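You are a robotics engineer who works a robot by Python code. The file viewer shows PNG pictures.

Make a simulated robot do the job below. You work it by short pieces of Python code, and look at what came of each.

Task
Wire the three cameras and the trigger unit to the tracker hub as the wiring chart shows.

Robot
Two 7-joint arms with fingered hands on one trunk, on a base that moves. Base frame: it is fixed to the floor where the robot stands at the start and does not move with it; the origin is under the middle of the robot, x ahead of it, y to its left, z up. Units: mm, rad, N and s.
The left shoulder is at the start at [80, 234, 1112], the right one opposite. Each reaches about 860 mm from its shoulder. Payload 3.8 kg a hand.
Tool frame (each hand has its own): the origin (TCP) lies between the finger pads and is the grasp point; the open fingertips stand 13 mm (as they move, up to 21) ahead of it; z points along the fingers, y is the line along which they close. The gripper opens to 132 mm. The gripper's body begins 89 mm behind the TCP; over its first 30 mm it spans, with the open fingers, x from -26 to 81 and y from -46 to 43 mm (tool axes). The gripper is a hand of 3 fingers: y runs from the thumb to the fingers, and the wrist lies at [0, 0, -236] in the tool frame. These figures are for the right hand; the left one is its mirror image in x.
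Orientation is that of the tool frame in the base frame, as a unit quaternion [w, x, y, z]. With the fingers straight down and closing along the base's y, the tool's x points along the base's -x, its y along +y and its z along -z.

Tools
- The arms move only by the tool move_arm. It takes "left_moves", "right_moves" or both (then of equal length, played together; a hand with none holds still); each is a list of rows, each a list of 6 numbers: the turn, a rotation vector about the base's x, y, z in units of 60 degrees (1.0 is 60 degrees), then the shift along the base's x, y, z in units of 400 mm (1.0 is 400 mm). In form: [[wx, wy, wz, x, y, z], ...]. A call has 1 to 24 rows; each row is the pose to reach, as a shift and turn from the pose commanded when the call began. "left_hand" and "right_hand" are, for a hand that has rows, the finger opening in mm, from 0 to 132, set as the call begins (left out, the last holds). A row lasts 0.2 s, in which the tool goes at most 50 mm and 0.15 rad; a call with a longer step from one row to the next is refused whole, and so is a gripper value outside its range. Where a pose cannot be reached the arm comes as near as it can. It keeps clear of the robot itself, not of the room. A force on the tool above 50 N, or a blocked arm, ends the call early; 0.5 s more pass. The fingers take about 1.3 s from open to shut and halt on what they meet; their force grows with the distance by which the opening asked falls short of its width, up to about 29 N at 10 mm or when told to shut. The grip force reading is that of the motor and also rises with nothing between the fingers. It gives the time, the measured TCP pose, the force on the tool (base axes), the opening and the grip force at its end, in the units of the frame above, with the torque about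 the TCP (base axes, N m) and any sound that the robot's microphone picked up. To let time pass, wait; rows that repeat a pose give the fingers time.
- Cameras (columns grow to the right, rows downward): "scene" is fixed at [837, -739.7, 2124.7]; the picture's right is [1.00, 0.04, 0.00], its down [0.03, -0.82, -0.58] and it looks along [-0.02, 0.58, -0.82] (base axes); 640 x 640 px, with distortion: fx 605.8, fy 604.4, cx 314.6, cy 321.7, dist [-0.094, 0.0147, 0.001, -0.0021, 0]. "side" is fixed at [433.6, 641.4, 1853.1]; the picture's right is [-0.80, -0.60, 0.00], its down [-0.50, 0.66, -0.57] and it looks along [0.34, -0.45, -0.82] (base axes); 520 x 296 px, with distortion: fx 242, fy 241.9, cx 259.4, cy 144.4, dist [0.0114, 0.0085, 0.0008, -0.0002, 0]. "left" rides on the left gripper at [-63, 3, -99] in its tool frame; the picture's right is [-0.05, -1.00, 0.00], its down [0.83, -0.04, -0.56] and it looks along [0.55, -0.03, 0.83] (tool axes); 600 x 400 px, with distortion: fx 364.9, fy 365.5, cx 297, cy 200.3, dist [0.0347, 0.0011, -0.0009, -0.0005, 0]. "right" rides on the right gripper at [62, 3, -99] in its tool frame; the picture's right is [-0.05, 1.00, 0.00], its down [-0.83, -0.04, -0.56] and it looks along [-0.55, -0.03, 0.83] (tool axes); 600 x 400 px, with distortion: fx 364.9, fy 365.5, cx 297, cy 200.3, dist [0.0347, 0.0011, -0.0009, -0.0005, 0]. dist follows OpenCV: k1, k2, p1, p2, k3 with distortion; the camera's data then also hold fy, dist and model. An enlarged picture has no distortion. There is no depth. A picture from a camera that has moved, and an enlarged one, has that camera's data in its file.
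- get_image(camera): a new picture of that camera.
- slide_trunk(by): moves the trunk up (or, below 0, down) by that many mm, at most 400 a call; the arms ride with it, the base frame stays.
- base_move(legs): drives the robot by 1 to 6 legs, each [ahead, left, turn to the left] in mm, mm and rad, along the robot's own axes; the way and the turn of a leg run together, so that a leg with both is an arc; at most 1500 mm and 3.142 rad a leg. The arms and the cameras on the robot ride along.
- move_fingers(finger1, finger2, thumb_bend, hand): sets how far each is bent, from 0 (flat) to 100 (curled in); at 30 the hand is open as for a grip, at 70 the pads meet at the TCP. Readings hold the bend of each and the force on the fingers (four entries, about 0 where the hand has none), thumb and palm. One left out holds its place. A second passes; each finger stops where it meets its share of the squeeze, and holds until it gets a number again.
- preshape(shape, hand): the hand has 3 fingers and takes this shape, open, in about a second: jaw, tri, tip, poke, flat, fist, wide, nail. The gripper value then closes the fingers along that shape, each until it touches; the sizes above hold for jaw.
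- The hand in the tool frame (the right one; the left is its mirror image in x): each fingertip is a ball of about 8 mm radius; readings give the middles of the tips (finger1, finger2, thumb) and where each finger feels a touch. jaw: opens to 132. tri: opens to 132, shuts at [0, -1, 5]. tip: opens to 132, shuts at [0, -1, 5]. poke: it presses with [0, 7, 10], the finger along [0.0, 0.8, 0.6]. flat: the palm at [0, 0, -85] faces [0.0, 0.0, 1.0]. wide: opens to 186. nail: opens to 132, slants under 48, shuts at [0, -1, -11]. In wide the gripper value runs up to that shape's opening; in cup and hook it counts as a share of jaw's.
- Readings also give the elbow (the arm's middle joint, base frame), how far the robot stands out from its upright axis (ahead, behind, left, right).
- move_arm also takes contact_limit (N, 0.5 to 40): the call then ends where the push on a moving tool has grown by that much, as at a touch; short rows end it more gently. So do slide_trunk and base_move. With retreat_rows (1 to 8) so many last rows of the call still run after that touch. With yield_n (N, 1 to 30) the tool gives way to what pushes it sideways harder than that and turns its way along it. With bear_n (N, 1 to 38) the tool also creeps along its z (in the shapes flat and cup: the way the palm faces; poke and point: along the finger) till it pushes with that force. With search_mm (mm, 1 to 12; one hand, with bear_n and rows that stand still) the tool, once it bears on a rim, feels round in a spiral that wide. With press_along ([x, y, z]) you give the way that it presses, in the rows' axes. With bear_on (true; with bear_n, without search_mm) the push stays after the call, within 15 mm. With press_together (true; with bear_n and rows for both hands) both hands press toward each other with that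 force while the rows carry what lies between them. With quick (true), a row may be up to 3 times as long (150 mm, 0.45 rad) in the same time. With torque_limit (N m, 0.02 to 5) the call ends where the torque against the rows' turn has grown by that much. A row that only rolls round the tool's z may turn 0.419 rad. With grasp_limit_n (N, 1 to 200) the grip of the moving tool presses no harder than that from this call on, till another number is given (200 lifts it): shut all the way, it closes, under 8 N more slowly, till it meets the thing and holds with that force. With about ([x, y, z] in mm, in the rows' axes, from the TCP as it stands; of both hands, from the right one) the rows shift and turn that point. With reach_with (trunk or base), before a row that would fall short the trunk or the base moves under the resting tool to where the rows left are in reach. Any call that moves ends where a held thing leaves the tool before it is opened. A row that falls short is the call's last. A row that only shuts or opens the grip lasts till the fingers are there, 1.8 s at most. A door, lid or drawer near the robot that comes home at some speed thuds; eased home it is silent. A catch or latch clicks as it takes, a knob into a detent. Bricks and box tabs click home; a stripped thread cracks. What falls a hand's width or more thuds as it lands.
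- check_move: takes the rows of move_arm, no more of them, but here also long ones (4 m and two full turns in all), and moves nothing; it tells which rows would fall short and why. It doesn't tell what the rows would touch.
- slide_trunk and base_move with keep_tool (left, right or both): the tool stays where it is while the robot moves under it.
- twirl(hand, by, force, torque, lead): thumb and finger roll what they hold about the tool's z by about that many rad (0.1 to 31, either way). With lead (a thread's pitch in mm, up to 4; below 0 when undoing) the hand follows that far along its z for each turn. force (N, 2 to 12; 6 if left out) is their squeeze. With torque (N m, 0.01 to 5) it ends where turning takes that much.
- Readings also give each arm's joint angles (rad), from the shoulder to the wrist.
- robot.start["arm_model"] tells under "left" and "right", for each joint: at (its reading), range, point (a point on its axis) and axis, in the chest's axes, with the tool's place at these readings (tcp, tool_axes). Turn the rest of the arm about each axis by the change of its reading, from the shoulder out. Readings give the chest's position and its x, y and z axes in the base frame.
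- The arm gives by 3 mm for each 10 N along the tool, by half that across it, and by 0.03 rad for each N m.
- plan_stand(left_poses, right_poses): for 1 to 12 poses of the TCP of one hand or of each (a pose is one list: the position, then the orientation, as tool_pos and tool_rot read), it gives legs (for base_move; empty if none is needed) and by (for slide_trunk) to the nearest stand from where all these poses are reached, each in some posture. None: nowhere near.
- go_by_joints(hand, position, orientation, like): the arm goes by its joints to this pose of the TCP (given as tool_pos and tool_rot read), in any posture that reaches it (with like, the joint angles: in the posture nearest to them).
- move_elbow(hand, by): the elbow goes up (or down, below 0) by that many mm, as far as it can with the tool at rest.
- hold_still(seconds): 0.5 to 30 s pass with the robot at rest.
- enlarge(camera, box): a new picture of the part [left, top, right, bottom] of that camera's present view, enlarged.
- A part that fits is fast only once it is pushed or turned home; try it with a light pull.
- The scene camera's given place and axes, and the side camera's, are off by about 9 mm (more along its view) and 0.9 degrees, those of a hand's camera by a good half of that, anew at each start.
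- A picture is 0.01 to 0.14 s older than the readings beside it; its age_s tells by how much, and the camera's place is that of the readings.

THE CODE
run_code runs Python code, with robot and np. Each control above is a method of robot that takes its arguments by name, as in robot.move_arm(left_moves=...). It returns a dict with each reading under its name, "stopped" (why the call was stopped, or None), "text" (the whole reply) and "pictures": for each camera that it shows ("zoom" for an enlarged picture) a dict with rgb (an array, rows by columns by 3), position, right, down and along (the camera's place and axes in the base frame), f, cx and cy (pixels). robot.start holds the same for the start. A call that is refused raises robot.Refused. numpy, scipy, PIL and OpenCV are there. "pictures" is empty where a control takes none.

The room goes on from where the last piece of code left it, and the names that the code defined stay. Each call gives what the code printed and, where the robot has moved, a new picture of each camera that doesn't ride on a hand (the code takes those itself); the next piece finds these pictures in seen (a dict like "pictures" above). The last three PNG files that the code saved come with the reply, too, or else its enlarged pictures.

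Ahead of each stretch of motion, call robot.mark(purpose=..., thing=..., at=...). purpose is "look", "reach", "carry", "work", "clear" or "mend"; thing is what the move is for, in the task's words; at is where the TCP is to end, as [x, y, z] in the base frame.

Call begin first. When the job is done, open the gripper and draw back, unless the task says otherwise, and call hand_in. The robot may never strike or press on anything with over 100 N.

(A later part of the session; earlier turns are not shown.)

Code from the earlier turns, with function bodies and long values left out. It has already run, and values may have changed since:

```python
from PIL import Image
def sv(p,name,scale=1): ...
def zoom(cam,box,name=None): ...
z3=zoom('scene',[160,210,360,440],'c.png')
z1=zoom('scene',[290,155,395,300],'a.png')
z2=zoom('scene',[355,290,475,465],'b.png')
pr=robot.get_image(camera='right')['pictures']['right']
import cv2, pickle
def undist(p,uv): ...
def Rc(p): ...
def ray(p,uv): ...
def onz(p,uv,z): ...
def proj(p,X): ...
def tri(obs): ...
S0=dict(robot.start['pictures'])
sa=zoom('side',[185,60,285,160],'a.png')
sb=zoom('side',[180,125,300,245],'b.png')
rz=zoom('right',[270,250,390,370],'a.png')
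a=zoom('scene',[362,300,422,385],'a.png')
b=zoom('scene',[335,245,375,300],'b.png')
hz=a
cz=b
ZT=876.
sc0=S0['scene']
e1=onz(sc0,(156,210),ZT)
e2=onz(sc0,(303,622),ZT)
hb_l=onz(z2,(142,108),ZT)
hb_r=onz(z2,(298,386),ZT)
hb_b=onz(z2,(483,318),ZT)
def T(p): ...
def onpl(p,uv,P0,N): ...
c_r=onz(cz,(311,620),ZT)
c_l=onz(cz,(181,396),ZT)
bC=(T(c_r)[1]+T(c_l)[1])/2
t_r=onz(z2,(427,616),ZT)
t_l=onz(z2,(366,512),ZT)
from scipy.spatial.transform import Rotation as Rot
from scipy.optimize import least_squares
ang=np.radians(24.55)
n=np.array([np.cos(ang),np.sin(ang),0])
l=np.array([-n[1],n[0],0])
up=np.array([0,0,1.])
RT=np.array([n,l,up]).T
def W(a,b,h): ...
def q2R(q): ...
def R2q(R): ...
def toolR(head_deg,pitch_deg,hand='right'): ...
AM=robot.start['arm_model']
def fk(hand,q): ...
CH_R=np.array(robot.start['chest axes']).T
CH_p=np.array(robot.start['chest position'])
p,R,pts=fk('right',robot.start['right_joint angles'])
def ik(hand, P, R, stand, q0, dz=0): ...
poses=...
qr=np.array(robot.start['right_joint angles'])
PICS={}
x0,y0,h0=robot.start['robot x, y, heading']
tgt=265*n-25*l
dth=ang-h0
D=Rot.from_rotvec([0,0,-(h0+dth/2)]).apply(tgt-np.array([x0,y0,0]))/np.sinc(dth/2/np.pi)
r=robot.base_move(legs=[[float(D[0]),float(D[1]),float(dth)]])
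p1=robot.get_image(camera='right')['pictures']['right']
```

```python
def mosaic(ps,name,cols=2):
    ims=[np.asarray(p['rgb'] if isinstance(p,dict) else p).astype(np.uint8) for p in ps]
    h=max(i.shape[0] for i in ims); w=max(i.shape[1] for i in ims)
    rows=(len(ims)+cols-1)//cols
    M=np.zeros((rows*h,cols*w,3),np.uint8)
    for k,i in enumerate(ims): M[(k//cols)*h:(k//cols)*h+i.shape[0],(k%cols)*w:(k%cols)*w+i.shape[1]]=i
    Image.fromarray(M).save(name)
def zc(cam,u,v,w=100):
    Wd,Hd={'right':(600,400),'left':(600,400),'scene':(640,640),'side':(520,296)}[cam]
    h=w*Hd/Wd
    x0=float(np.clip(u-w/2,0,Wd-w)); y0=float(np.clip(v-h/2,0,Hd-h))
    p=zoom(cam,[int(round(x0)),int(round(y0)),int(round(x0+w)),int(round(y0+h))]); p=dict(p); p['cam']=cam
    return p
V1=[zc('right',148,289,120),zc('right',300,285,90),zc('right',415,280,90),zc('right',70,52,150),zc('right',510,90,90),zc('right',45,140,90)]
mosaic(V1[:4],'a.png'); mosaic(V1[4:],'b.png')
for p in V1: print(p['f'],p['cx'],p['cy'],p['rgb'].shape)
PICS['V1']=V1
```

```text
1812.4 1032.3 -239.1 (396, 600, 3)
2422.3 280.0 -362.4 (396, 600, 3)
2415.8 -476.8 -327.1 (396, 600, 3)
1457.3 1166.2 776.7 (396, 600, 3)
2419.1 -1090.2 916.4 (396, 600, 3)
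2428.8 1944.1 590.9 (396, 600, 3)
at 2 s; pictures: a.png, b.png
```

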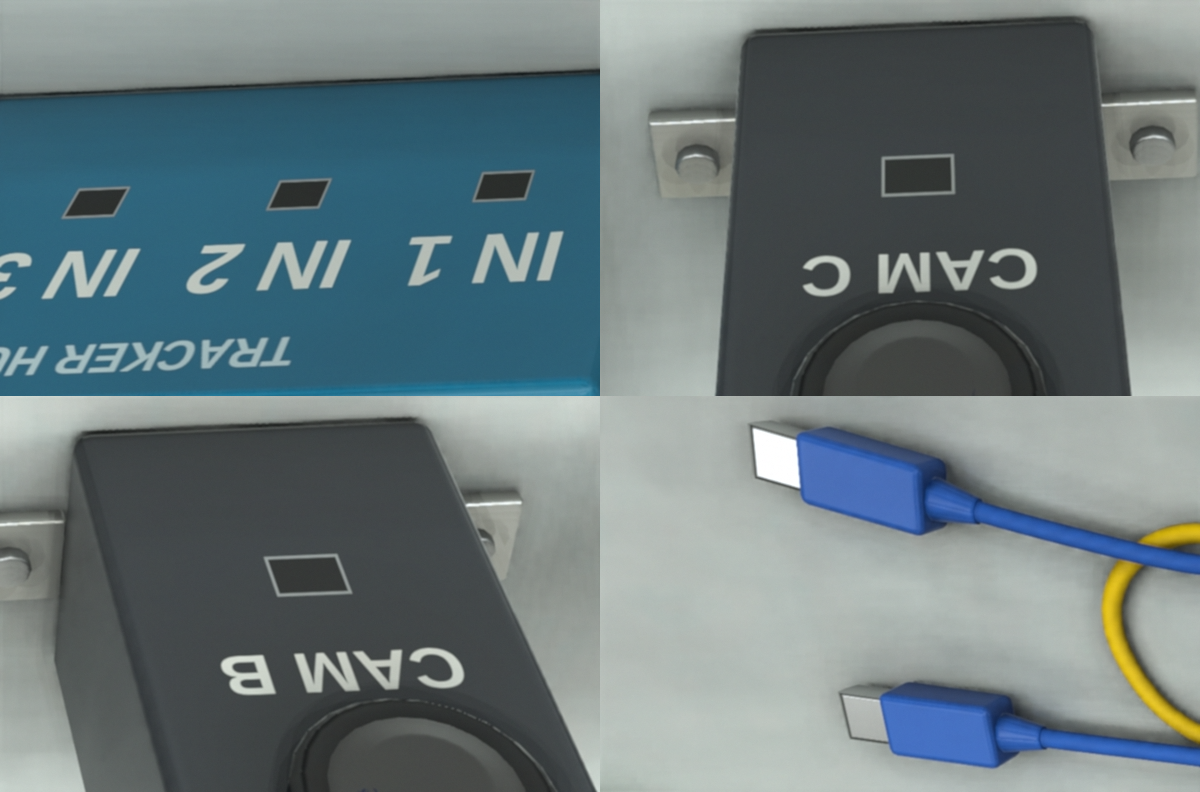

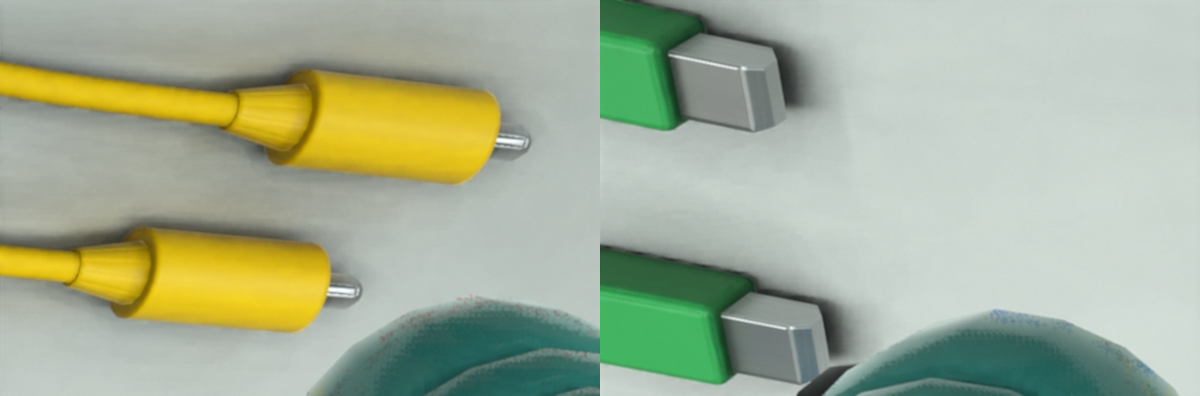

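```python
robot.mark(purpose='reach',thing='green lead',at=[float(v) for v in W(720,-465,8)])
r=robot.preshape(shape='tip',hand='right'); last=r
for k in r:
    if k.startswith('right'): print(k,r[k])
p2=robot.get_image(camera='right')['pictures']['right']; sv(p2,'a.png',1.6)
g=zc('scene',325,412,50); bl=zc('scene',275,387,50); mosaic([bl,g],'b.png')
hs=zoom('side',[290,85,340,165],'c.png')
```

```text
right_tool_pos [611.1, 129.4, 1142.6]
right_tool_rot [0.0, -0.208, 0.978, 0.0]
right_ft_force [0.0, 0.4, -1.2]
right_moment [0.01, 0.0, -0.02]
right_grip_width 131.5
right_finger_force 0.1
right_shape tip
right_bend [30.0, 30.0, 30.0]
right_finger forces [0.0, 0.0, 0.0, 0.1, 0.0, 0.0]
right_fingertips [[11.9, 73.5, 5.4], [-12.3, 73.9, 5.0], [0.1, -75.0, 4.4]]
right_joint angles [2.505, 1.157, -1.25, 1.941, 2.269, -1.789, -0.122]
right_elbow [673.6, -150.9, 1295.3]
at 3 s; pictures: scene, side, a.png, b.png, c.png
```

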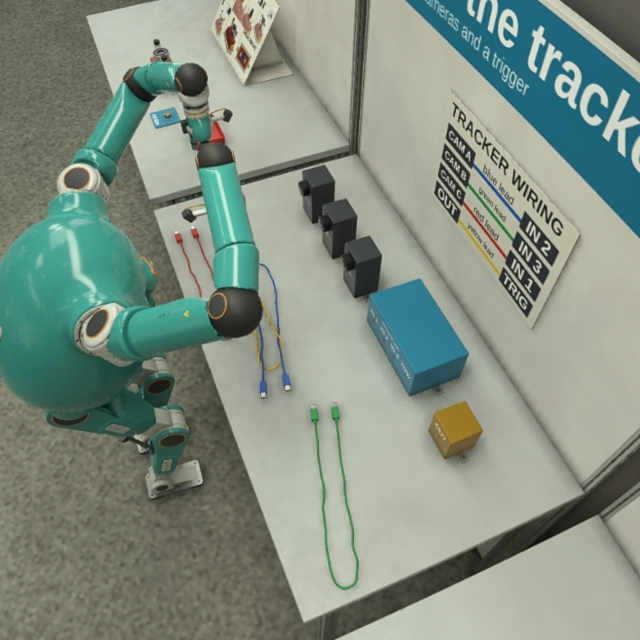

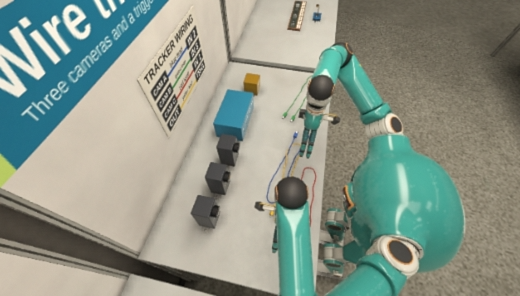

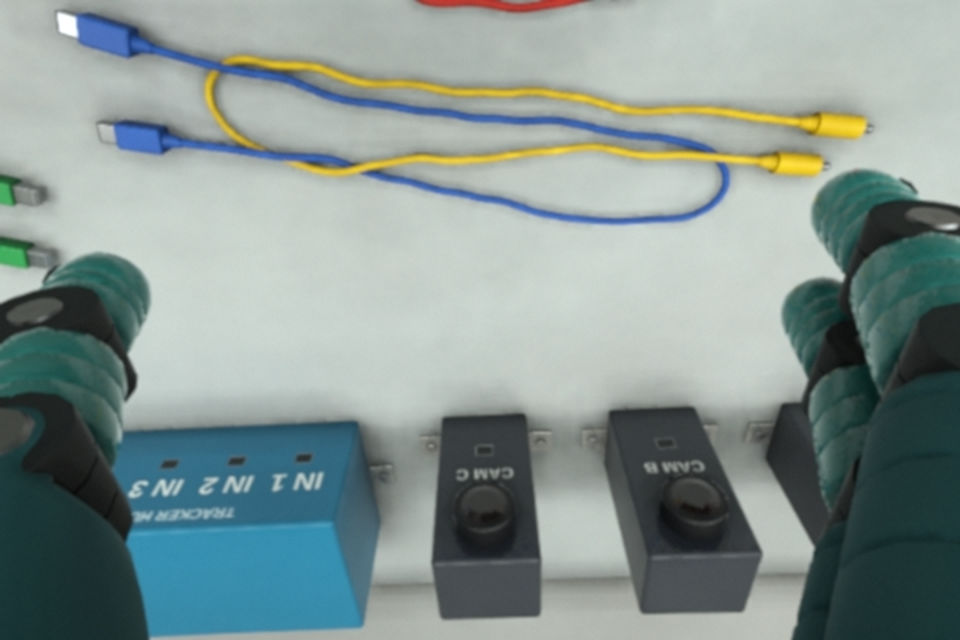

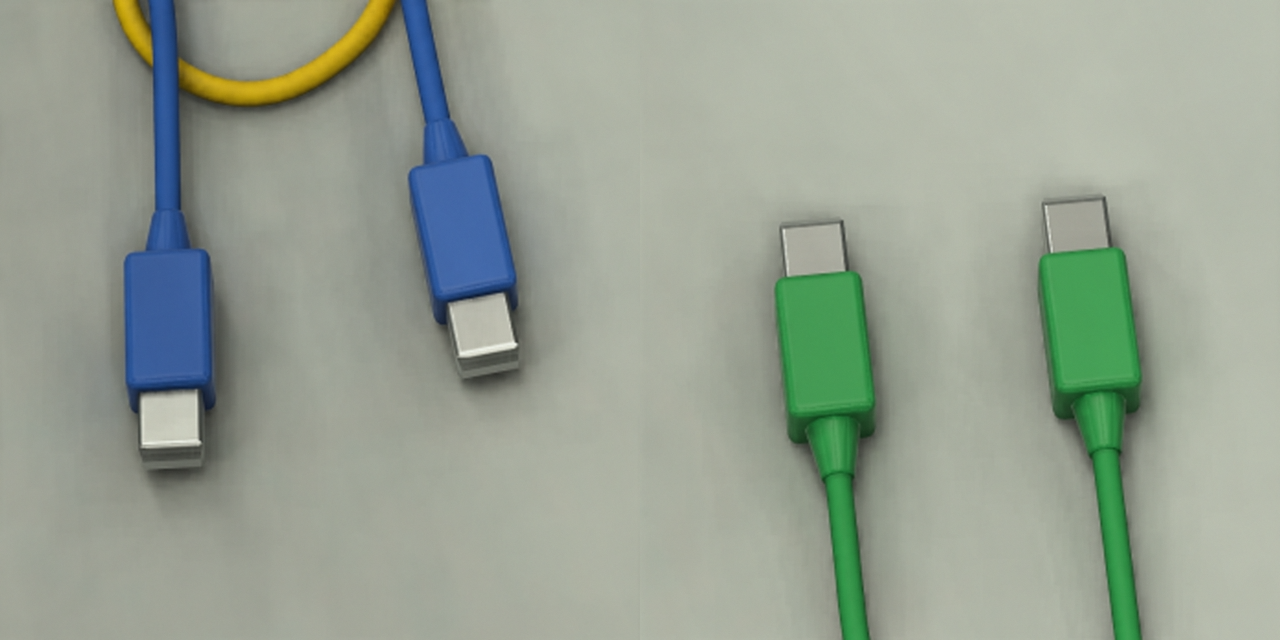

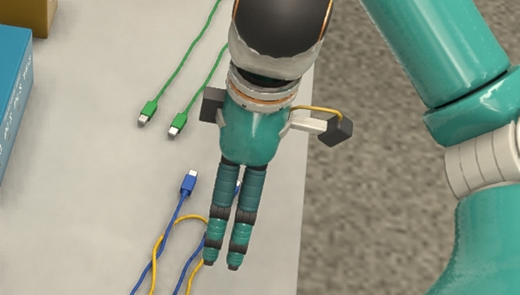

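```python
OBS=[]
def ob(nm,cam,p,uv,s=2.0): OBS.append((nm,cam,p,np.array(uv,float),s))
for nm,uv in [('IN1',(503.5,186)),('IN2',(299,194)),('IN3',(96,202))]: ob(nm,'right',V1[0],uv,1)
ob('CC','right',V1[1],(318,175.5),1); ob('CB','right',V1[2],(308,179),1)
for nm,uv in [('IN1',(179,164)),('IN2',(253,292)),('IN3',(329,427)),('TRIG',(409,567))]: ob(nm,'scene',hz,uv,1.5)
ob('CC','scene',cz,(248,388),1.5); ob('CB','scene',z1,(251,377),1); ob('CA','scene',z1,(164,226),1)
for nm,uv in [('b1j',(377,93)),('b2j',(418,171)),('g1j',(136,286)),('g2j',(157,345))]: ob(nm,'right',rz,uv,1.5)
ob('b1j','right',V1[3],(376,116),1.5); ob('b2j','right',V1[3],(444,343),1.5)
ob('b1j','scene',bl,(167,211)); ob('b2j','scene',bl,(438,122)); ob('g1j','scene',g,(198,476)); ob('g2j','scene',g,(466,451))
ob('g1j','side',hs,(189,107)); ob('g2j','side',hs,(158,98)); ob('b2j','side',hs,(185,196))
ob('y1j','right',V1[4],(230,110)); ob('y2j','right',V1[4],(73,268)); ob('y1j','scene',z3,(263,141),1.5); ob('y2j','scene',z3,(290,148),1.5)
ob('hFR','scene',z2,(320,305)); ob('hFR','side',sa,(313,95)); ob('hFL','scene',z2,(154,17)); ob('hFL','side',sa,(279,202)); ob('hFL','right',p1,(333/1.6,524/1.6),1)
ob('cCFR','scene',z1,(383,482)); ob('cCFR','side',sb,(251,27)); ob('cCFR','right',p1,(434/1.6,560/1.6),1)
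ob('cAFR','scene',z1,(186,146)); ob('cAFR','side',sb,(195,187))
CAL={c:np.zeros(6) for c in ['scene','side','right']}
def cor(p,cam,c=None):
    c=CAL[cam] if c is None else c
    R0=Rc(p); U,_,Vt=np.linalg.svd(R0); R0=U@Vt
    R=R0@Rot.from_rotvec(c[3:]).as_matrix()
    q=dict(p); q['position']=np.array(p['position'])+R0@c[:3]; q['right'],q['down'],q['along']=R.T
    return q
PTS={}
def BA(verbose=True,extra=None):
    names=sorted({o[0] for o in OBS if sum(x[0]==o[0] for x in OBS)>1})
    obs=[o for o in OBS if o[0] in names]
    X0=[PTS[k] if k in PTS else tri([(cor(o[2],o[1]),o[3]) for o in obs if o[0]==k])[0] for k in names]
    cams=['scene','side','right']
    def unpack(x): return {c:x[6*i:6*i+6]*np.array([1,1,1,.001,.001,.001]) for i,c in enumerate(cams)},{k:x[18+3*i:21+3*i] for i,k in enumerate(names)}
    def res(x):
        C,P=unpack(x); out=[]
        for nm,cam,p,uv,s in obs:
            q=cor(p,cam,C[cam]); d=np.linalg.norm(P[nm]-q['position'])
            sig=np.hypot(s,p['f']*(0.4/d+0.0007) if cam=='right' else 0)
            out+=list((proj(q,P[nm])[0]-uv)/sig)
        for c in cams:
            k=1 if c!='right' else 0.55
            out+=list(C[c][:3]/(np.array([6,6,10])*k))+list(C[c][3:]/(0.010*k))
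        ports=[k for k in ['IN1','IN2','IN3','TRIG','CA','CB','CC','OUT'] if k in P]
        zs=np.array([P[k][2] for k in ports if k in('IN1','IN2','IN3','TRIG')]); out+=list((zs-zs.mean())/0.1)
        zs=np.array([P[k][2] for k in ports if k in('CA','CB','CC')]); out+=list((zs-zs.mean())/0.1)
        zs=np.array([P[k][2] for k in ['g1j','g2j','y1j','y2j'] if k in P]); out+=list((zs-zs.mean())/1.0)
        if extra: out+=list(extra(C,P))
        return np.array(out)
    x0=np.r_[np.concatenate([CAL[c]/np.array([1,1,1,.001,.001,.001]) for c in cams]),np.concatenate(X0)]
    s=least_squares(res,x0,loss='soft_l1',f_scale=2)
    C,P=unpack(s.x); CAL.update(C); PTS.update(P)
    cov=np.linalg.inv(s.jac.T@s.jac); sd=np.sqrt(np.diag(cov))
    if verbose:
        for i,c in enumerate(cams): print(c,C[c][:3],np.degrees(C[c][3:]),'sd',sd[6*i:6*i+6])
        for i,k in enumerate(names): print(k,T(P[k]),sd[18+3*i:21+3*i],[round(float(np.linalg.norm(s.fun[2*j:2*j+2])),1) for j,o in enumerate(obs) if o[0]==k])
BA()
```

```text
scene [ 1.83  3.03 -2.59] [-0.4  -0.54  0.62] sd [5.35 5.26 6.81 3.83 3.72 5.34]
side [0.11 0.03 3.96] [-0.2  -0.21  0.12] sd [5.17 5.27 8.08 5.14 5.06 6.64]
right [ 1.04 -0.88 -3.99] [-0.09  0.16 -0.09] sd [2.78 2.88 4.77 4.42 4.41 3.4 ]
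CB [892.21  -0.79  36.99] [3.84 3.17 6.13] [0.8, 0.8]
CC [ 891.91 -144.97   36.99] [4.11 3.19 6.13] [0.6, 0.2]
IN1 [ 891.85 -291.71   35.65] [4.4  3.44 5.85] [0.5, 0.3]
IN2 [ 892.01 -346.05   35.65] [4.55 3.57 5.85] [0.1, 0.0]
IN3 [ 891.76 -400.65   35.64] [4.7  3.72 5.85] [0.2, 0.2]
b1j [ 593.5  -318.36    1.96] [3.78 3.2  5.62] [0.6, 0.2, 0.2]
b2j [ 646.43 -320.29    2.45] [3.88 3.22 5.68] [0.7, 0.1, 0.2, 0.4]
cAFR [898.55 116.99 125.4 ] [3.78 4.45 7.  ] [0.1, 0.3]
cCFR [ 895.09 -180.29  130.66] [4.12 3.22 5.71] [0.3, 0.4, 0.3]
g1j [ 663.27 -474.57   -0.04] [4.34 3.72 5.94] [0.2, 0.1, 1.3]
g2j [ 709.07 -488.29   -0.14] [4.48 3.79 6.  ] [1.0, 0.3, 0.3]
hFL [ 895.46 -254.9    98.15] [4.38 3.4  5.83] [0.6, 1.2, 0.6]
hFR [ 895.01 -491.33   97.88] [4.95 4.48 6.66] [0.1, 0.4]
y1j [657.07  59.9   -0.57] [2.94 3.1  6.11] [0.5, 1.8]
y2j [679.95  41.29  -0.48] [3.03 3.06 6.1 ] [0.6, 2.3]
at 3 s; pictures: none, as the robot has not moved
```

```python
def pose(r,hand='right'): return np.array(r[hand+'_tool_pos'],float), q2R(r[hand+'_tool_rot'])
def rv(R): return Rot.from_matrix(R).as_rotvec()
def bez(ctrl,t):
    c=[np.array(x,float) for x in ctrl]
    while len(c)>1: c=[(1-t)*c[i]+t*c[i+1] for i in range(len(c)-1)]
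    return c[0]
def mkpath(P0,R0,P1,R1,via=(),smax=45,rmax=0.135,N=None,rspan=(0,1),Rfun=None,ease=True):
    ctrl=[P0]+list(via)+[P1]; w=rv(R1@R0.T)
    ts=np.linspace(0,1,401); Ps=np.array([bez(ctrl,t) for t in ts])
    fr=np.clip((ts-rspan[0])/(rspan[1]-rspan[0]),0,1)
    Rs=[Rfun(f) if Rfun else Rot.from_rotvec(w*f).as_matrix()@R0 for f in fr]
    dr=np.array([np.linalg.norm(rv(Rs[i+1]@Rs[i].T)) for i in range(400)])
    c=np.r_[0,np.cumsum(np.maximum(np.linalg.norm(np.diff(Ps,axis=0),axis=1)/smax,dr/rmax))]+ts*1e-6
    tot=c[-1]
    if N is None: N=max(1,int(np.ceil(tot+(1.2 if ease and tot>1 else 0))))
    wts=np.ones(N)
    if ease and N>=3: wts[0]=0.45; wts[-1]=0.35
    s=np.cumsum(wts)/wts.sum()*tot
    out=[]
    for x in s:
        t=np.interp(x,c,ts); f=float(np.clip((t-rspan[0])/(rspan[1]-rspan[0]),0,1))
        out.append((bez(ctrl,t),Rfun(f) if Rfun else Rot.from_rotvec(w*f).as_matrix()@R0))
    return out
def rows(path,P0,R0): return [[float(v) for v in np.r_[rv(R@R0.T)/np.radians(60),(P-P0)/400]] for P,R in path]
def head_pitch(R):
    f=np.cross(R[:,1],up); f/=np.linalg.norm(f)
    return np.degrees(np.arctan2(f@l,f@n)), np.degrees(np.arctan2(R[:,2]@f,-R[2,2])), np.degrees(np.arcsin(R[2,1]))
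def show(r):
    P,R=pose(r)
    print('t',r['time'],'stop',r['stopped'],'| T',T(P),'hpr',np.array(head_pitch(R)),'F',np.array(r['right_ft_force'])@RT,'M',np.array(r['right_moment'])@RT,'w',r['right_grip_width'],'gf',r['right_finger_force'])
    print('   tips',r['right_fingertips'],'ff',r['right_finger forces'],'q',r['right_joint angles'],'elb',T(r['right_elbow']).round())
    for k in r:
        if 'sound' in k or 'touch' in k or 'heard' in k: print('  ',k,r[k])
CMD=list(pose(last))
def run(path,**kw):
    global last
    r=robot.move_arm(right_moves=rows(path,*CMD),**kw); last=r
    if r['stopped'] or 'bear_n' in kw: CMD[0],CMD[1]=pose(r)
    else: CMD[0],CMD[1]=path[-1]
    show(r); return r
PITCH=15
Rg=toolR(73.3,PITCH)
Pg=W(716,-466,12)
Ppre=Pg-Rg[:,2]*62
path=mkpath(*CMD,Ppre,Rg,via=[W(690,-480,200)])
PL,RL=pose(last,'left')
pathL=mkpath(PL,RL,W(500,400,250),Rot.from_rotvec([0,0,0.35]).as_matrix()@RL,N=len(path))
print(len(path))
print(robot.check_move(right_moves=rows(path,*CMD),left_moves=rows(pathL,PL,RL))['text'])
```

```text
13
every row is in reach
left fingertips at the last pose, as now bent (base frame): [[246.0, 634.0, 1121.0], [229.0, 617.0, 1121.0], [341.0, 519.0, 1122.0]]
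right fingertips at the last pose, as now bent (base frame): [[775.0, -163.0, 940.0], [772.0, -140.0, 946.0], [921.0, -131.0, 944.0]]
at 3 s; pictures: scene, side
```

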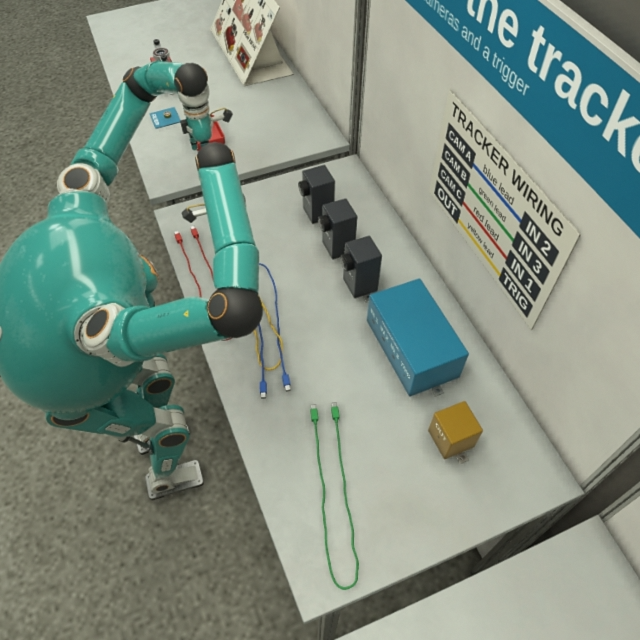

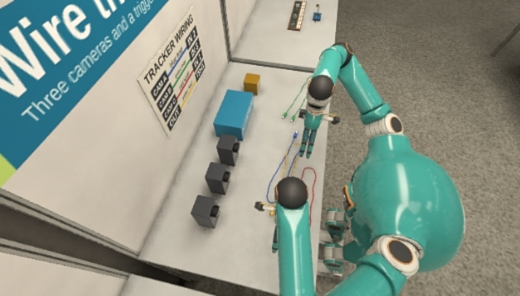

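```python
robot.mark(purpose='reach',thing='green lead plug',at=[float(v) for v in Pg])
r=run(path,left_moves=rows(pathL,PL,RL),right_hand=30)
print(r['text'])
def hand(name=None,scale=1.6):
    p=robot.get_image(camera='right')['pictures']['right']
    if name: sv(p,name,scale)
    return p
p3=hand('a.png')
```

```text
t 6.4 stop None | T [ 710.43 -481.83   69.9 ] hpr [73.26 14.84  0.29] F [ 0.36  0.06 -0.3 ] M [0.05 0.01 0.02] w 29.9 gf 0.0
   tips [[12.4, 22.8, 5.9], [-12.2, 23.4, 4.9], [-0.4, -24.7, 3.8]] ff [0.0, 0.1, 0.0, 0.1, 0.1, 0.0] q [1.717, 1.871, -1.346, 1.658, 2.075, -1.379, -2.698] elb [ 397. -571.  314.]
time: 6.4
left_tool_pos: [287.9, 573.8, 1129.7]
left_tool_rot: [0.001, -0.376, 0.927, 0.001]
left_ft_force: [-0.1, -0.7, -0.2]
left_moment: [0.01, 0.02, 0.0]
left_grip_width: 131.9
left_finger_force: 0.1
left_shape: jaw
left_bend: [30.0, 30.0, 30.0]
left_finger forces: [0.1, 0.1, 0.1, 0.1, 0.0, 0.1]
left_fingertips: [[-11.8, 74.3, 5.8], [11.9, 74.3, 5.5], [-0.4, -74.8, 4.1]]
left_joint angles: [1.906, 2.314, -0.836, 2.11, -0.867, 2.012, -0.738]
left_elbow: [24.4, 567.3, 1223.9]
right_tool_pos: [846.4, -143.1, 945.9]
right_tool_rot: [-0.083, 0.747, -0.652, -0.099]
right_ft_force: [0.3, 0.2, -0.3]
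right_moment: [0.04, 0.03, 0.02]
right_grip_width: 29.9
right_finger_force: 0.0
right_shape: tip
right_bend: [61.0, 61.0, 61.0]
right_finger forces: [0.0, 0.1, 0.0, 0.1, 0.1, 0.0]
right_fingertips: [[12.4, 22.8, 5.9], [-12.2, 23.4, 4.9], [-0.4, -24.7, 3.8]]
right_joint angles: [1.717, 1.871, -1.346, 1.658, 2.075, -1.379, -2.698]
right_elbow: [598.4, -354.0, 1189.7]
left joints allow a turn about the tool's z of: [2.269, -4.014]
right joints allow a turn about the tool's z of: [5.585, -0.175]
trunk travel left (down, up): [-400.0, 82.0]
robot x, y, heading: [241.1, 84.6, 0.418]
stands out: [523.0, 280.0, 605.0, 607.0]
chest position: [272.9, 98.0, 1101.1]
chest axes: [[0.8362, 0.3725, -0.4025], [-0.4069, 0.9135, 0.0], [0.3677, 0.1637, 0.9154]]
at 6 s; pictures: scene, side, a.png
```

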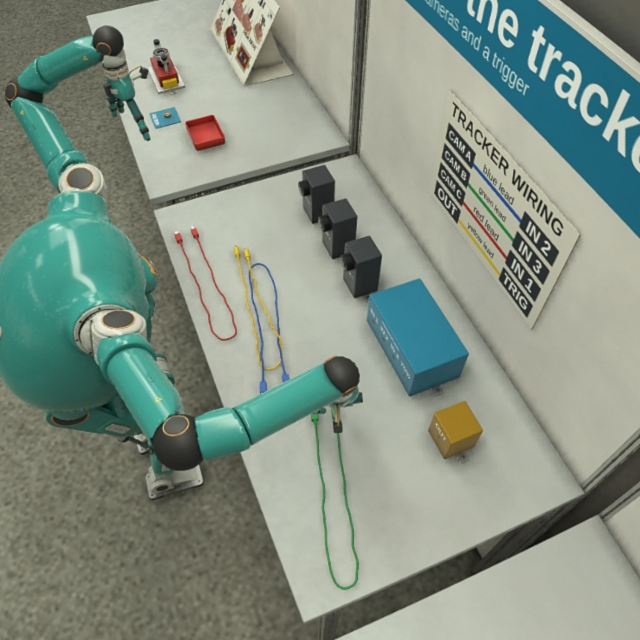

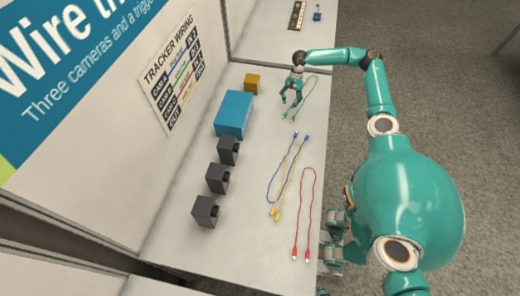

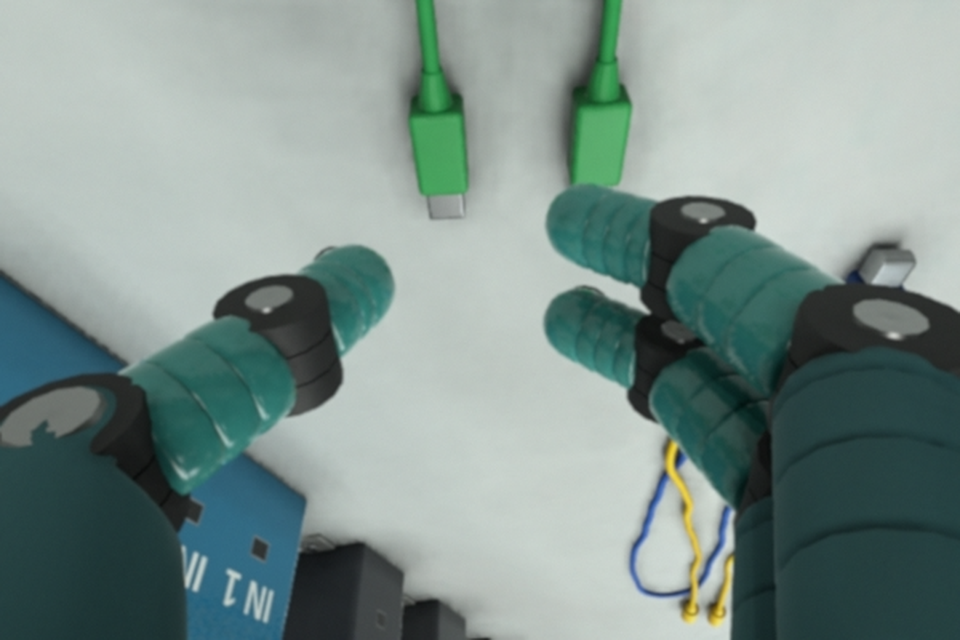

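```python
V2=[zc('right',274,88,165),zc('right',375,70,150),zc('right',150,335,100),zc('right',235,375,75),zc('right',300,175,200),zc('right',435,370,90)]
mosaic(V2[:4],'a.png'); mosaic(V2[4:],'b.png')
PICS['V2']=(V2,last)
sh=zc('side',295,97,60); sv(sh,'c.png',2)
```

```text
at 6 s; pictures: a.png, b.png, c.png
```

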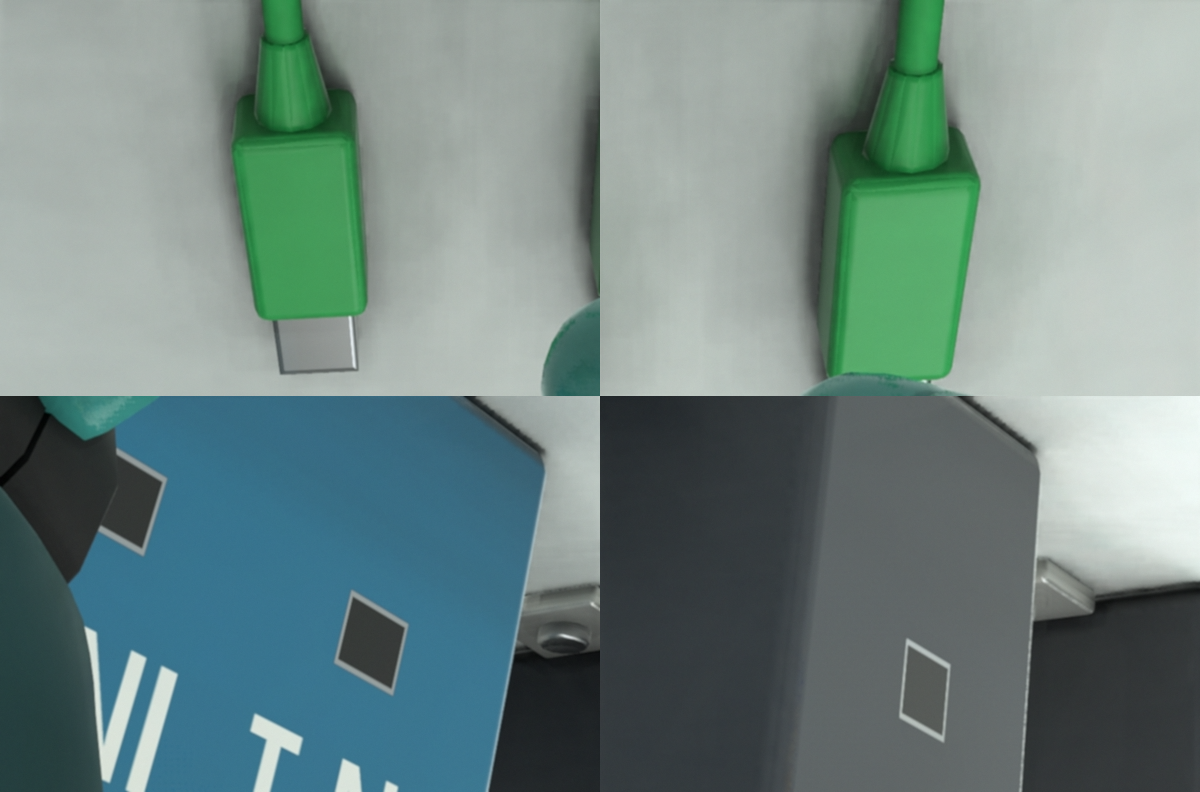

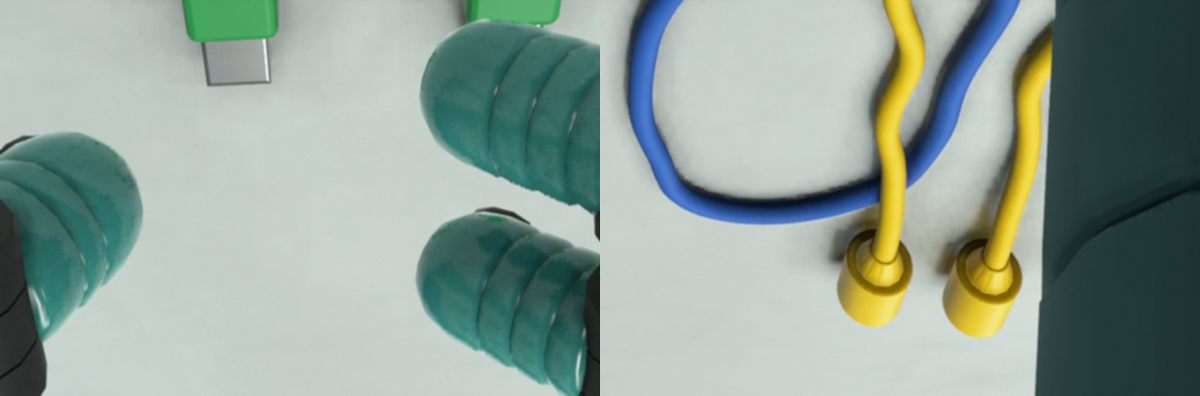

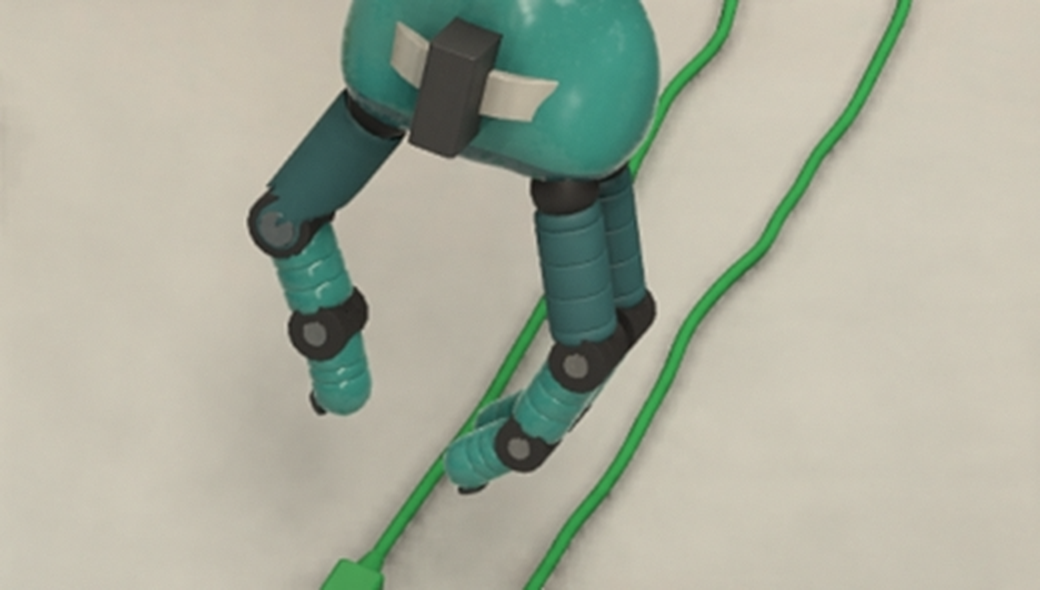

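```python
ob('g2j','right',V2[0],(285,37)); ob('g1j','right',V2[1],(317,67)); ob('IN1','right',V2[2],(371.7,246.5),1); ob('CC','right',V2[3],(325.2,294.2),1)
ob('y2j','right',V2[5],(285,256)); ob('y1j','right',V2[5],(393,262))
Pt,Rt=pose(last)
FT=[(Pt+Rt@np.array(t),V2[4],np.array(uv,float)) for t,uv in zip(last['right_fingertips'],[(493,93),(478,278),(78,197)])]
def extra(C,P):
    out=[]
    for X,p,uv in FT: out+=list((proj(cor(p,'right',C['right']),X)[0]-uv)/6.)
    return out
print([proj(p,X)[0]-uv for X,p,uv in FT])
BA(extra=extra)
print([proj(cor(p,'right'),X)[0]-uv for X,p,uv in FT])
```

```text
[array([ 2.34, 10.53]), array([13.04, 20.88]), array([-11.6 ,  39.93])]
scene [  8.65   3.54 -11.71] [-0.48 -0.5   0.36] sd [5.78 4.71 3.63 3.15 3.85 2.9 ]
side [-1.42 -0.09  2.11] [-0.13 -0.46  0.04] sd [5.21 5.2  7.85 4.6  4.53 6.26]
right [ 0.27  2.96 -0.71] [-0.03  0.06 -0.32] sd [0.57 0.64 1.24 2.24 1.76 1.88]
CB [900.08  -0.82  31.6 ] [0.86 1.09 1.59] [0.6, 0.7]
CC [ 900.22 -146.24   31.59] [0.64 0.86 1.58] [0.7, 0.5, 0.9]
IN1 [ 900.06 -294.83   31.69] [0.65 0.8  1.54] [0.8, 0.4, 1.0]
IN2 [ 900.68 -349.7    31.7 ] [0.76 0.8  1.54] [0.3, 0.1]
IN3 [ 900.63 -404.8    31.7 ] [0.79 0.83 1.54] [0.5, 0.2]
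b1j [ 599.42 -322.99   -2.54] [0.75 0.75 1.43] [0.5, 0.6, 0.4]
b2j [ 652.87 -324.7    -2.08] [0.7  0.73 1.45] [0.1, 0.5, 0.3, 0.5]
cAFR [905.16 116.69 122.  ] [1.52 3.71 3.97] [0.1, 0.2]
cCFR [ 903.03 -182.11  127.34] [1.31 1.25 1.98] [0.1, 0.5, 0.2]
g1j [ 670.78 -479.99   -4.87] [0.75 0.86 1.71] [0.5, 0.7, 1.3, 1.0]
g2j [ 716.75 -493.7    -4.73] [0.69 0.92 1.8 ] [1.4, 0.3, 0.3, 0.2]
hFL [ 903.71 -257.5    94.74] [1.44 1.24 2.12] [0.5, 1.2, 0.4]
hFR [ 904.07 -495.91   94.63] [1.55 2.45 4.12] [0.1, 0.3]
y1j [662.6   59.66  -5.52] [0.87 1.24 1.75] [0.8, 2.6, 1.0]
y2j [685.29  40.56  -4.61] [0.81 1.17 1.73] [0.4, 3.1, 0.8]
[array([ -1.5 , -15.54]), array([ 8.48, -3.65]), array([-13.53,  12.14])]
at 6 s; pictures: none, as the robot has not moved
```

```python
from scipy.spatial import ConvexHull
from scipy import ndimage as ndi
def score(rgb,col):
    x=ndi.gaussian_filter(np.asarray(rgb,float),(0.8,0.8,0)); R,G,B=x[...,0],x[...,1],x[...,2]; s=R+G+B+30
    if col=='green': return (G-np.maximum(R,B))/s-0.10
    if col=='blue': return (B-np.maximum(R,G))/s-0.15
    if col=='red': return (R-np.maximum(G,B))/s-0.16
    if col=='yellow': return (np.minimum(R,G)-B)/s-0.17
def contour(p,col,step=3,teal=True):
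    s=score(p['rgb'],col); up4=cv2.resize(s.astype(np.float32),None,fx=2,fy=2,interpolation=cv2.INTER_LINEAR)
    cs,_=cv2.findContours((up4>0).astype(np.uint8),cv2.RETR_EXTERNAL,cv2.CHAIN_APPROX_NONE)
    cs=[c for c in cs if len(c)>150]
    pts=np.concatenate([c[::step*2,0,:] for c in cs]).astype(float)/2-0.25
    H,Wd=s.shape; ok=(pts[:,0]>3)&(pts[:,0]<Wd-4)&(pts[:,1]>3)&(pts[:,1]<H-4)
    if teal:
        x=ndi.gaussian_filter(np.asarray(p['rgb'],float),(1,1,0)); R,G,B=x[...,0],x[...,1],x[...,2]
        t=((G-R)>0.2*G)&((B-R)>0.17*G)&(G>=B-2)&(G-B<0.2*G)
        t=ndi.binary_dilation(ndi.binary_opening(t,iterations=3),iterations=7)
        ok&=~t[pts[:,1].round().astype(int).clip(0,H-1),pts[:,0].round().astype(int).clip(0,Wd-1)]
    return pts[ok]
_s=np.array([[np.cos(a)*np.cos(b),np.sin(a)*np.cos(b),np.sin(b)] for a in np.linspace(0,np.pi/2,4) for b in np.linspace(0,np.pi/2,4)])
_sg=np.array([[i,j,k] for i in(-1,1) for j in(-1,1) for k in(-1,1)])
_c=np.linspace(0,2*np.pi,32,endpoint=False)
def circ(x,r): return np.c_[np.full(32,x),r*np.cos(_c),r*np.sin(_c)]
DIM=dict(L=31,Wd=18,H=15,r=1.3,Lc=11,r0=5,r1=3,Lm=13,Wm=13,Hm=9)
def parts(D):
    # plug frame: x forward, origin at the centre of the housing's front face
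    if 'Rr' in D:
        r=D['r']; body=np.concatenate([circ(-r+r*np.sin(a),D['Rr']-r+r*np.cos(a)) for a in np.linspace(0,np.pi/2,3)]+[circ(-D['L']+r-r*np.sin(a),D['Rr']-r+r*np.cos(a)) for a in np.linspace(0,np.pi/2,3)])
    else:
        h=np.array([D['L']/2,D['Wd']/2,D['H']/2])-D['r']
        body=np.concatenate([s*(h+_s*D['r']) for s in _sg])-[D['L']/2,0,0]
    cone=np.r_[circ(-D['L'],D['r0']),circ(-D['L']-D['Lc'],D['r1'])]
    return [body,cone]
def pj(p,X):
    Xc=(np.atleast_2d(X)-p['position'])@Rc(p); return Xc[:,:2]/Xc[:,2:]*p['f']+[p['cx'],p['cy']]
def sdist(p,P,R,D,pts):
    ds=[]
    for X in parts(D):
        eq=ConvexHull(pj(p,X@R.T+P)).equations
        ds.append((pts@eq[:,:2].T+eq[:,2]).max(1))
    return np.min(ds,0)
def draw(p,P,R,D,pts=None,extra_pts=()):
    im=np.ascontiguousarray(np.asarray(p['rgb']).astype(np.uint8)).copy()
    prs=parts(D)
    if 'Rr' in D: prs.append(np.r_[circ(0,D['rp']),circ(D['Lm'],D['rp'])])
    else: prs.append(_sg*np.array([D['Lm']/2,D['Wm']/2,D['Hm']/2])+[D['Lm']/2,0,0])
    for X in prs:
        uv=pj(p,X@R.T+P); hu=uv[ConvexHull(uv).vertices]
        cv2.polylines(im,[np.round(hu*16).astype(np.int32)],True,(255,0,255),1,cv2.LINE_AA,4)
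    if pts is not None:
        for u in pts: cv2.circle(im,tuple(np.round(u).astype(int).tolist()),0,(0,0,0),-1)
    for X in extra_pts:
        u=pj(p,np.array(X))[0]; cv2.drawMarker(im,tuple(np.round(u).astype(int).tolist()),(255,0,0),cv2.MARKER_CROSS,8,1)
    return im
def plugR(head,pit=0,roll=0): return Rot.from_euler('ZYX',[ang+np.radians(head),np.radians(-pit),np.radians(roll)]).as_matrix()
views=[cor(V2[0],'right'),cor(g,'scene'),cor(rz,'right'),cor(V1[5],'right')]
R0=plugR(73.3); P0=PTS['g2j']+R0[:,0]*42
cps=[]
for p in views:
    pts=contour(p,'green'); sc=p['f']/np.linalg.norm(P0-p['position'])
    cps.append(pts[np.abs(sdist(p,P0,R0,DIM,pts))<2.5*sc])
keys=['L','Wd','H','r','Lc','r0','r1']
def res(x):
    D=dict(DIM,**dict(zip(keys,x[6:13]))); R=plugR(*x[3:6]); out=[]
    for i,(p,pts) in enumerate(zip(views,cps)):
        sc=p['f']/np.linalg.norm(P0-p['position'])
        off=np.zeros(2) if i==0 else x[13+2*(i-1):15+2*(i-1)]
        out+=list(sdist(p,x[:3],R,D,pts+off*sc)/sc/0.15)+list(off/0.5)
    return np.r_[out,x[4:6]/0.3]
s=least_squares(res,np.r_[P0,73.3,0,0,[DIM[k] for k in keys],np.zeros(6)],loss='cauchy',f_scale=1.5,x_scale=1.0,diff_step=None)
print(T(s.x[:3]),s.x[3:6],dict(zip(keys,s.x[6:13].round(2))),s.x[13:])
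DIM.update(dict(zip(keys,s.x[6:13]))); G2P=s.x[:3]; G2R=plugR(*s.x[3:6])
mosaic([draw(p,G2P,G2R,DIM) for p in views],'a.png')
# port height above the bottom edge
p=cor(V1[1],'right'); print(T(onpl(p,(318,25),PTS['CC'],n)),[T(onpl(p,uv,PTS['CC'],n)) for uv in [(281,157),(355,154),(356,194),(281,197)]])
p=cor(V2[2],'right'); print(T(onpl(p,(500,22),PTS['IN1'],n)),[T(onpl(p,(u,v-396),PTS['IN1'],n)) for u,v in [(352,591),(408,622),(393,695),(334,662)]])
```

```text
[ 728.98 -453.95   -7.21] [73.29 -0.05  0.93] {'L': np.float64(30.52), 'Wd': np.float64(15.28), 'H': np.float64(13.03), 'r': np.float64(1.59), 'Lc': np.float64(17.29), 'r0': np.float64(4.78), 'r1': np.float64(1.29)} [ 0.34 -0.43  0.01 -2.39  0.12  0.08]
[ 900.22 -146.35  -11.05] [array([ 900.22, -154.03,   26.45]), array([ 900.22, -139.36,   26.41]), array([ 900.22, -139.4 ,   37.  ]), array([ 900.22, -153.99,   37.05])]
[ 900.06 -275.2   -12.44] [array([ 900.06, -301.14,   25.99]), array([ 900.06, -287.23,   25.61]), array([ 900.06, -287.05,   36.29]), array([ 900.06, -301.4 ,   36.3 ])]
at 6 s; pictures: a.png
```

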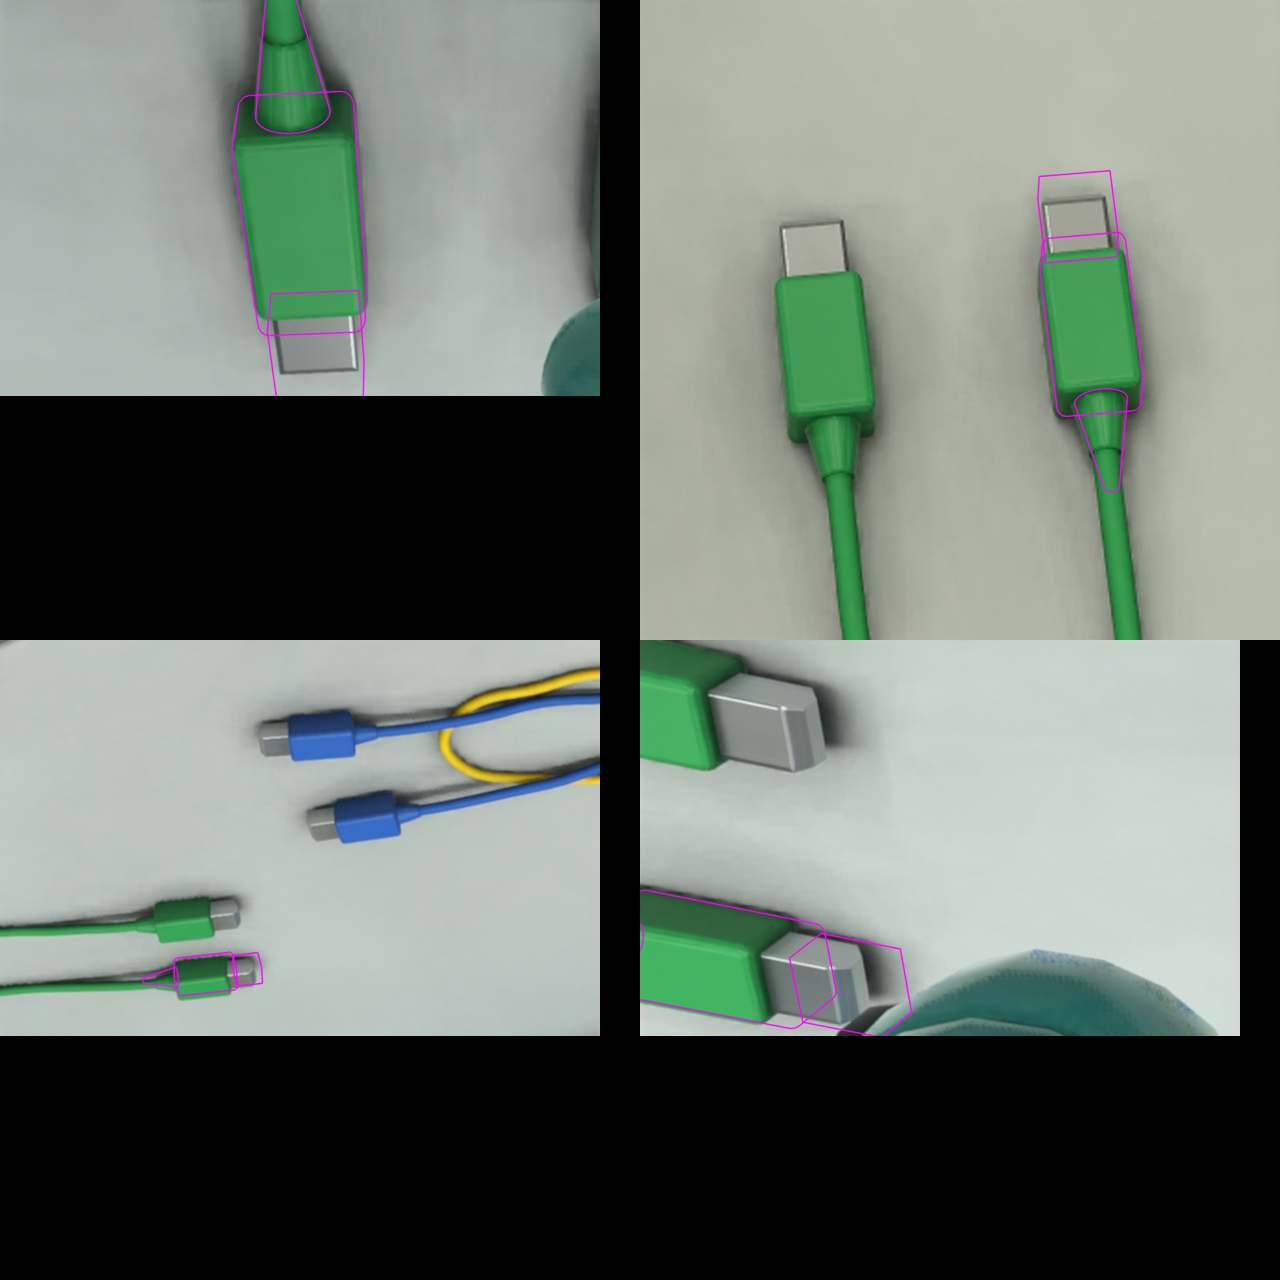

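```python
DIM=dict(L=27.5,Wd=15.2,H=13.5,r=1.4,Lc=10,r0=4.7,r1=2.9,Lm=11,Wm=11.5,Hm=8.3)
def behind(p,P,R,D,pts):
    # drop contour points past the strain relief
    j=pj(p,P+R[:,0]*(-D['L']-D['Lc']+2.0))[0]; d=pj(p,P)[0]-j; d/=np.linalg.norm(d)
    return pts[(pts-j)@d>0]
P0=PTS['g2j']+R0[:,0]*37.5
x=np.r_[P0,73.3,0,0,[DIM[k] for k in keys],np.zeros(6),11,11.5,8.3]
def res(x):
    D=dict(DIM,**dict(zip(keys,x[6:13]))); R=plugR(*x[3:6]); out=[]; Lm,Wm,Hm=x[19:22]
    offs=[]
    for i,(p,pts) in enumerate(zip(views,cps)):
        sc=p['f']/np.linalg.norm(P0-p['position'])
        off=np.zeros(2) if i==0 else x[13+2*(i-1):15+2*(i-1)]; offs.append(off*sc)
        out+=list(sdist(p,x[:3],R,D,pts+off*sc)/sc/0.25)+list(off/0.5)
    def pt(i,X,uv,s): return list((pj(views[i],x[:3]+R@np.array(X))[0]-uv-offs[i])/s)
    J=[-D['L']-D['Lc'],0,0]
    out+=pt(0,J,(285,37),1.)+pt(1,J,(466,451),1.)+pt(2,J,(157,345),1.)
    # metal: shoulder before the chamfer, top corners
    out+=pt(0,[Lm-1.5,-Wm/2,Hm/2],(279,372),1.)+pt(0,[Lm-1.5,Wm/2,Hm/2],(359,369),1.)
    out+=pt(1,[Lm-1.5,Wm/2,Hm/2],(402,201),1.)+pt(1,[Lm-1.5,-Wm/2,Hm/2],(466,196),1.)
    out+=pt(3,[0,Wm/2,Hm/2],(122,314),1.)+pt(3,[0,Wm/2,-Hm/2],(152,292),1.)+pt(3,[Lm-1.5,Wm/2,Hm/2],(191,328),1.)+pt(3,[0,-Wm/2,Hm/2],(134,374),1.)
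    return np.r_[out,x[4:6]/0.3]
for it,th in enumerate([3,1.2]):
    D=dict(DIM,**dict(zip(keys,x[6:13]))); R=plugR(*x[3:6]); cps=[]
    for p in views:
        pts=behind(p,x[:3],R,D,contour(p,'green')); sc=p['f']/np.linalg.norm(P0-p['position'])
        cps.append(pts[np.abs(sdist(p,x[:3],R,D,pts))<th*sc])
    s=least_squares(res,x,loss='soft_l1',f_scale=1.5); x=s.x
    print(T(x[:3]),x[3:6],x[6:13],x[13:19],x[19:])
DIM.update(dict(zip(keys,x[6:13]))); DIM.update(Lm=x[19],Wm=x[20],Hm=x[21]); G2P=x[:3].copy(); G2R=plugR(*x[3:6])
mosaic([draw(p,G2P,G2R,DIM)[:396,:600] if i!=1 else draw(p,G2P,G2R,DIM)[120:516,40:] for i,p in enumerate(views)],'a.png')
```

```text
[ 727.79 -457.36   -6.31] [73.48 -0.05  0.09] [26.95 15.33 12.95  1.2  10.34  4.81  2.77] [ 0.34 -0.1   0.24 -1.62  1.88  0.69] [12.98 11.72  6.94]
[ 727.9  -457.09   -6.77] [73.5  -0.09 -0.17] [27.14 15.39 13.63  1.56 10.23  4.88  2.79] [ 0.35 -0.14  0.36 -1.58  1.52  0.32] [12.57 11.77  8.22]
at 6 s; pictures: a.png
```

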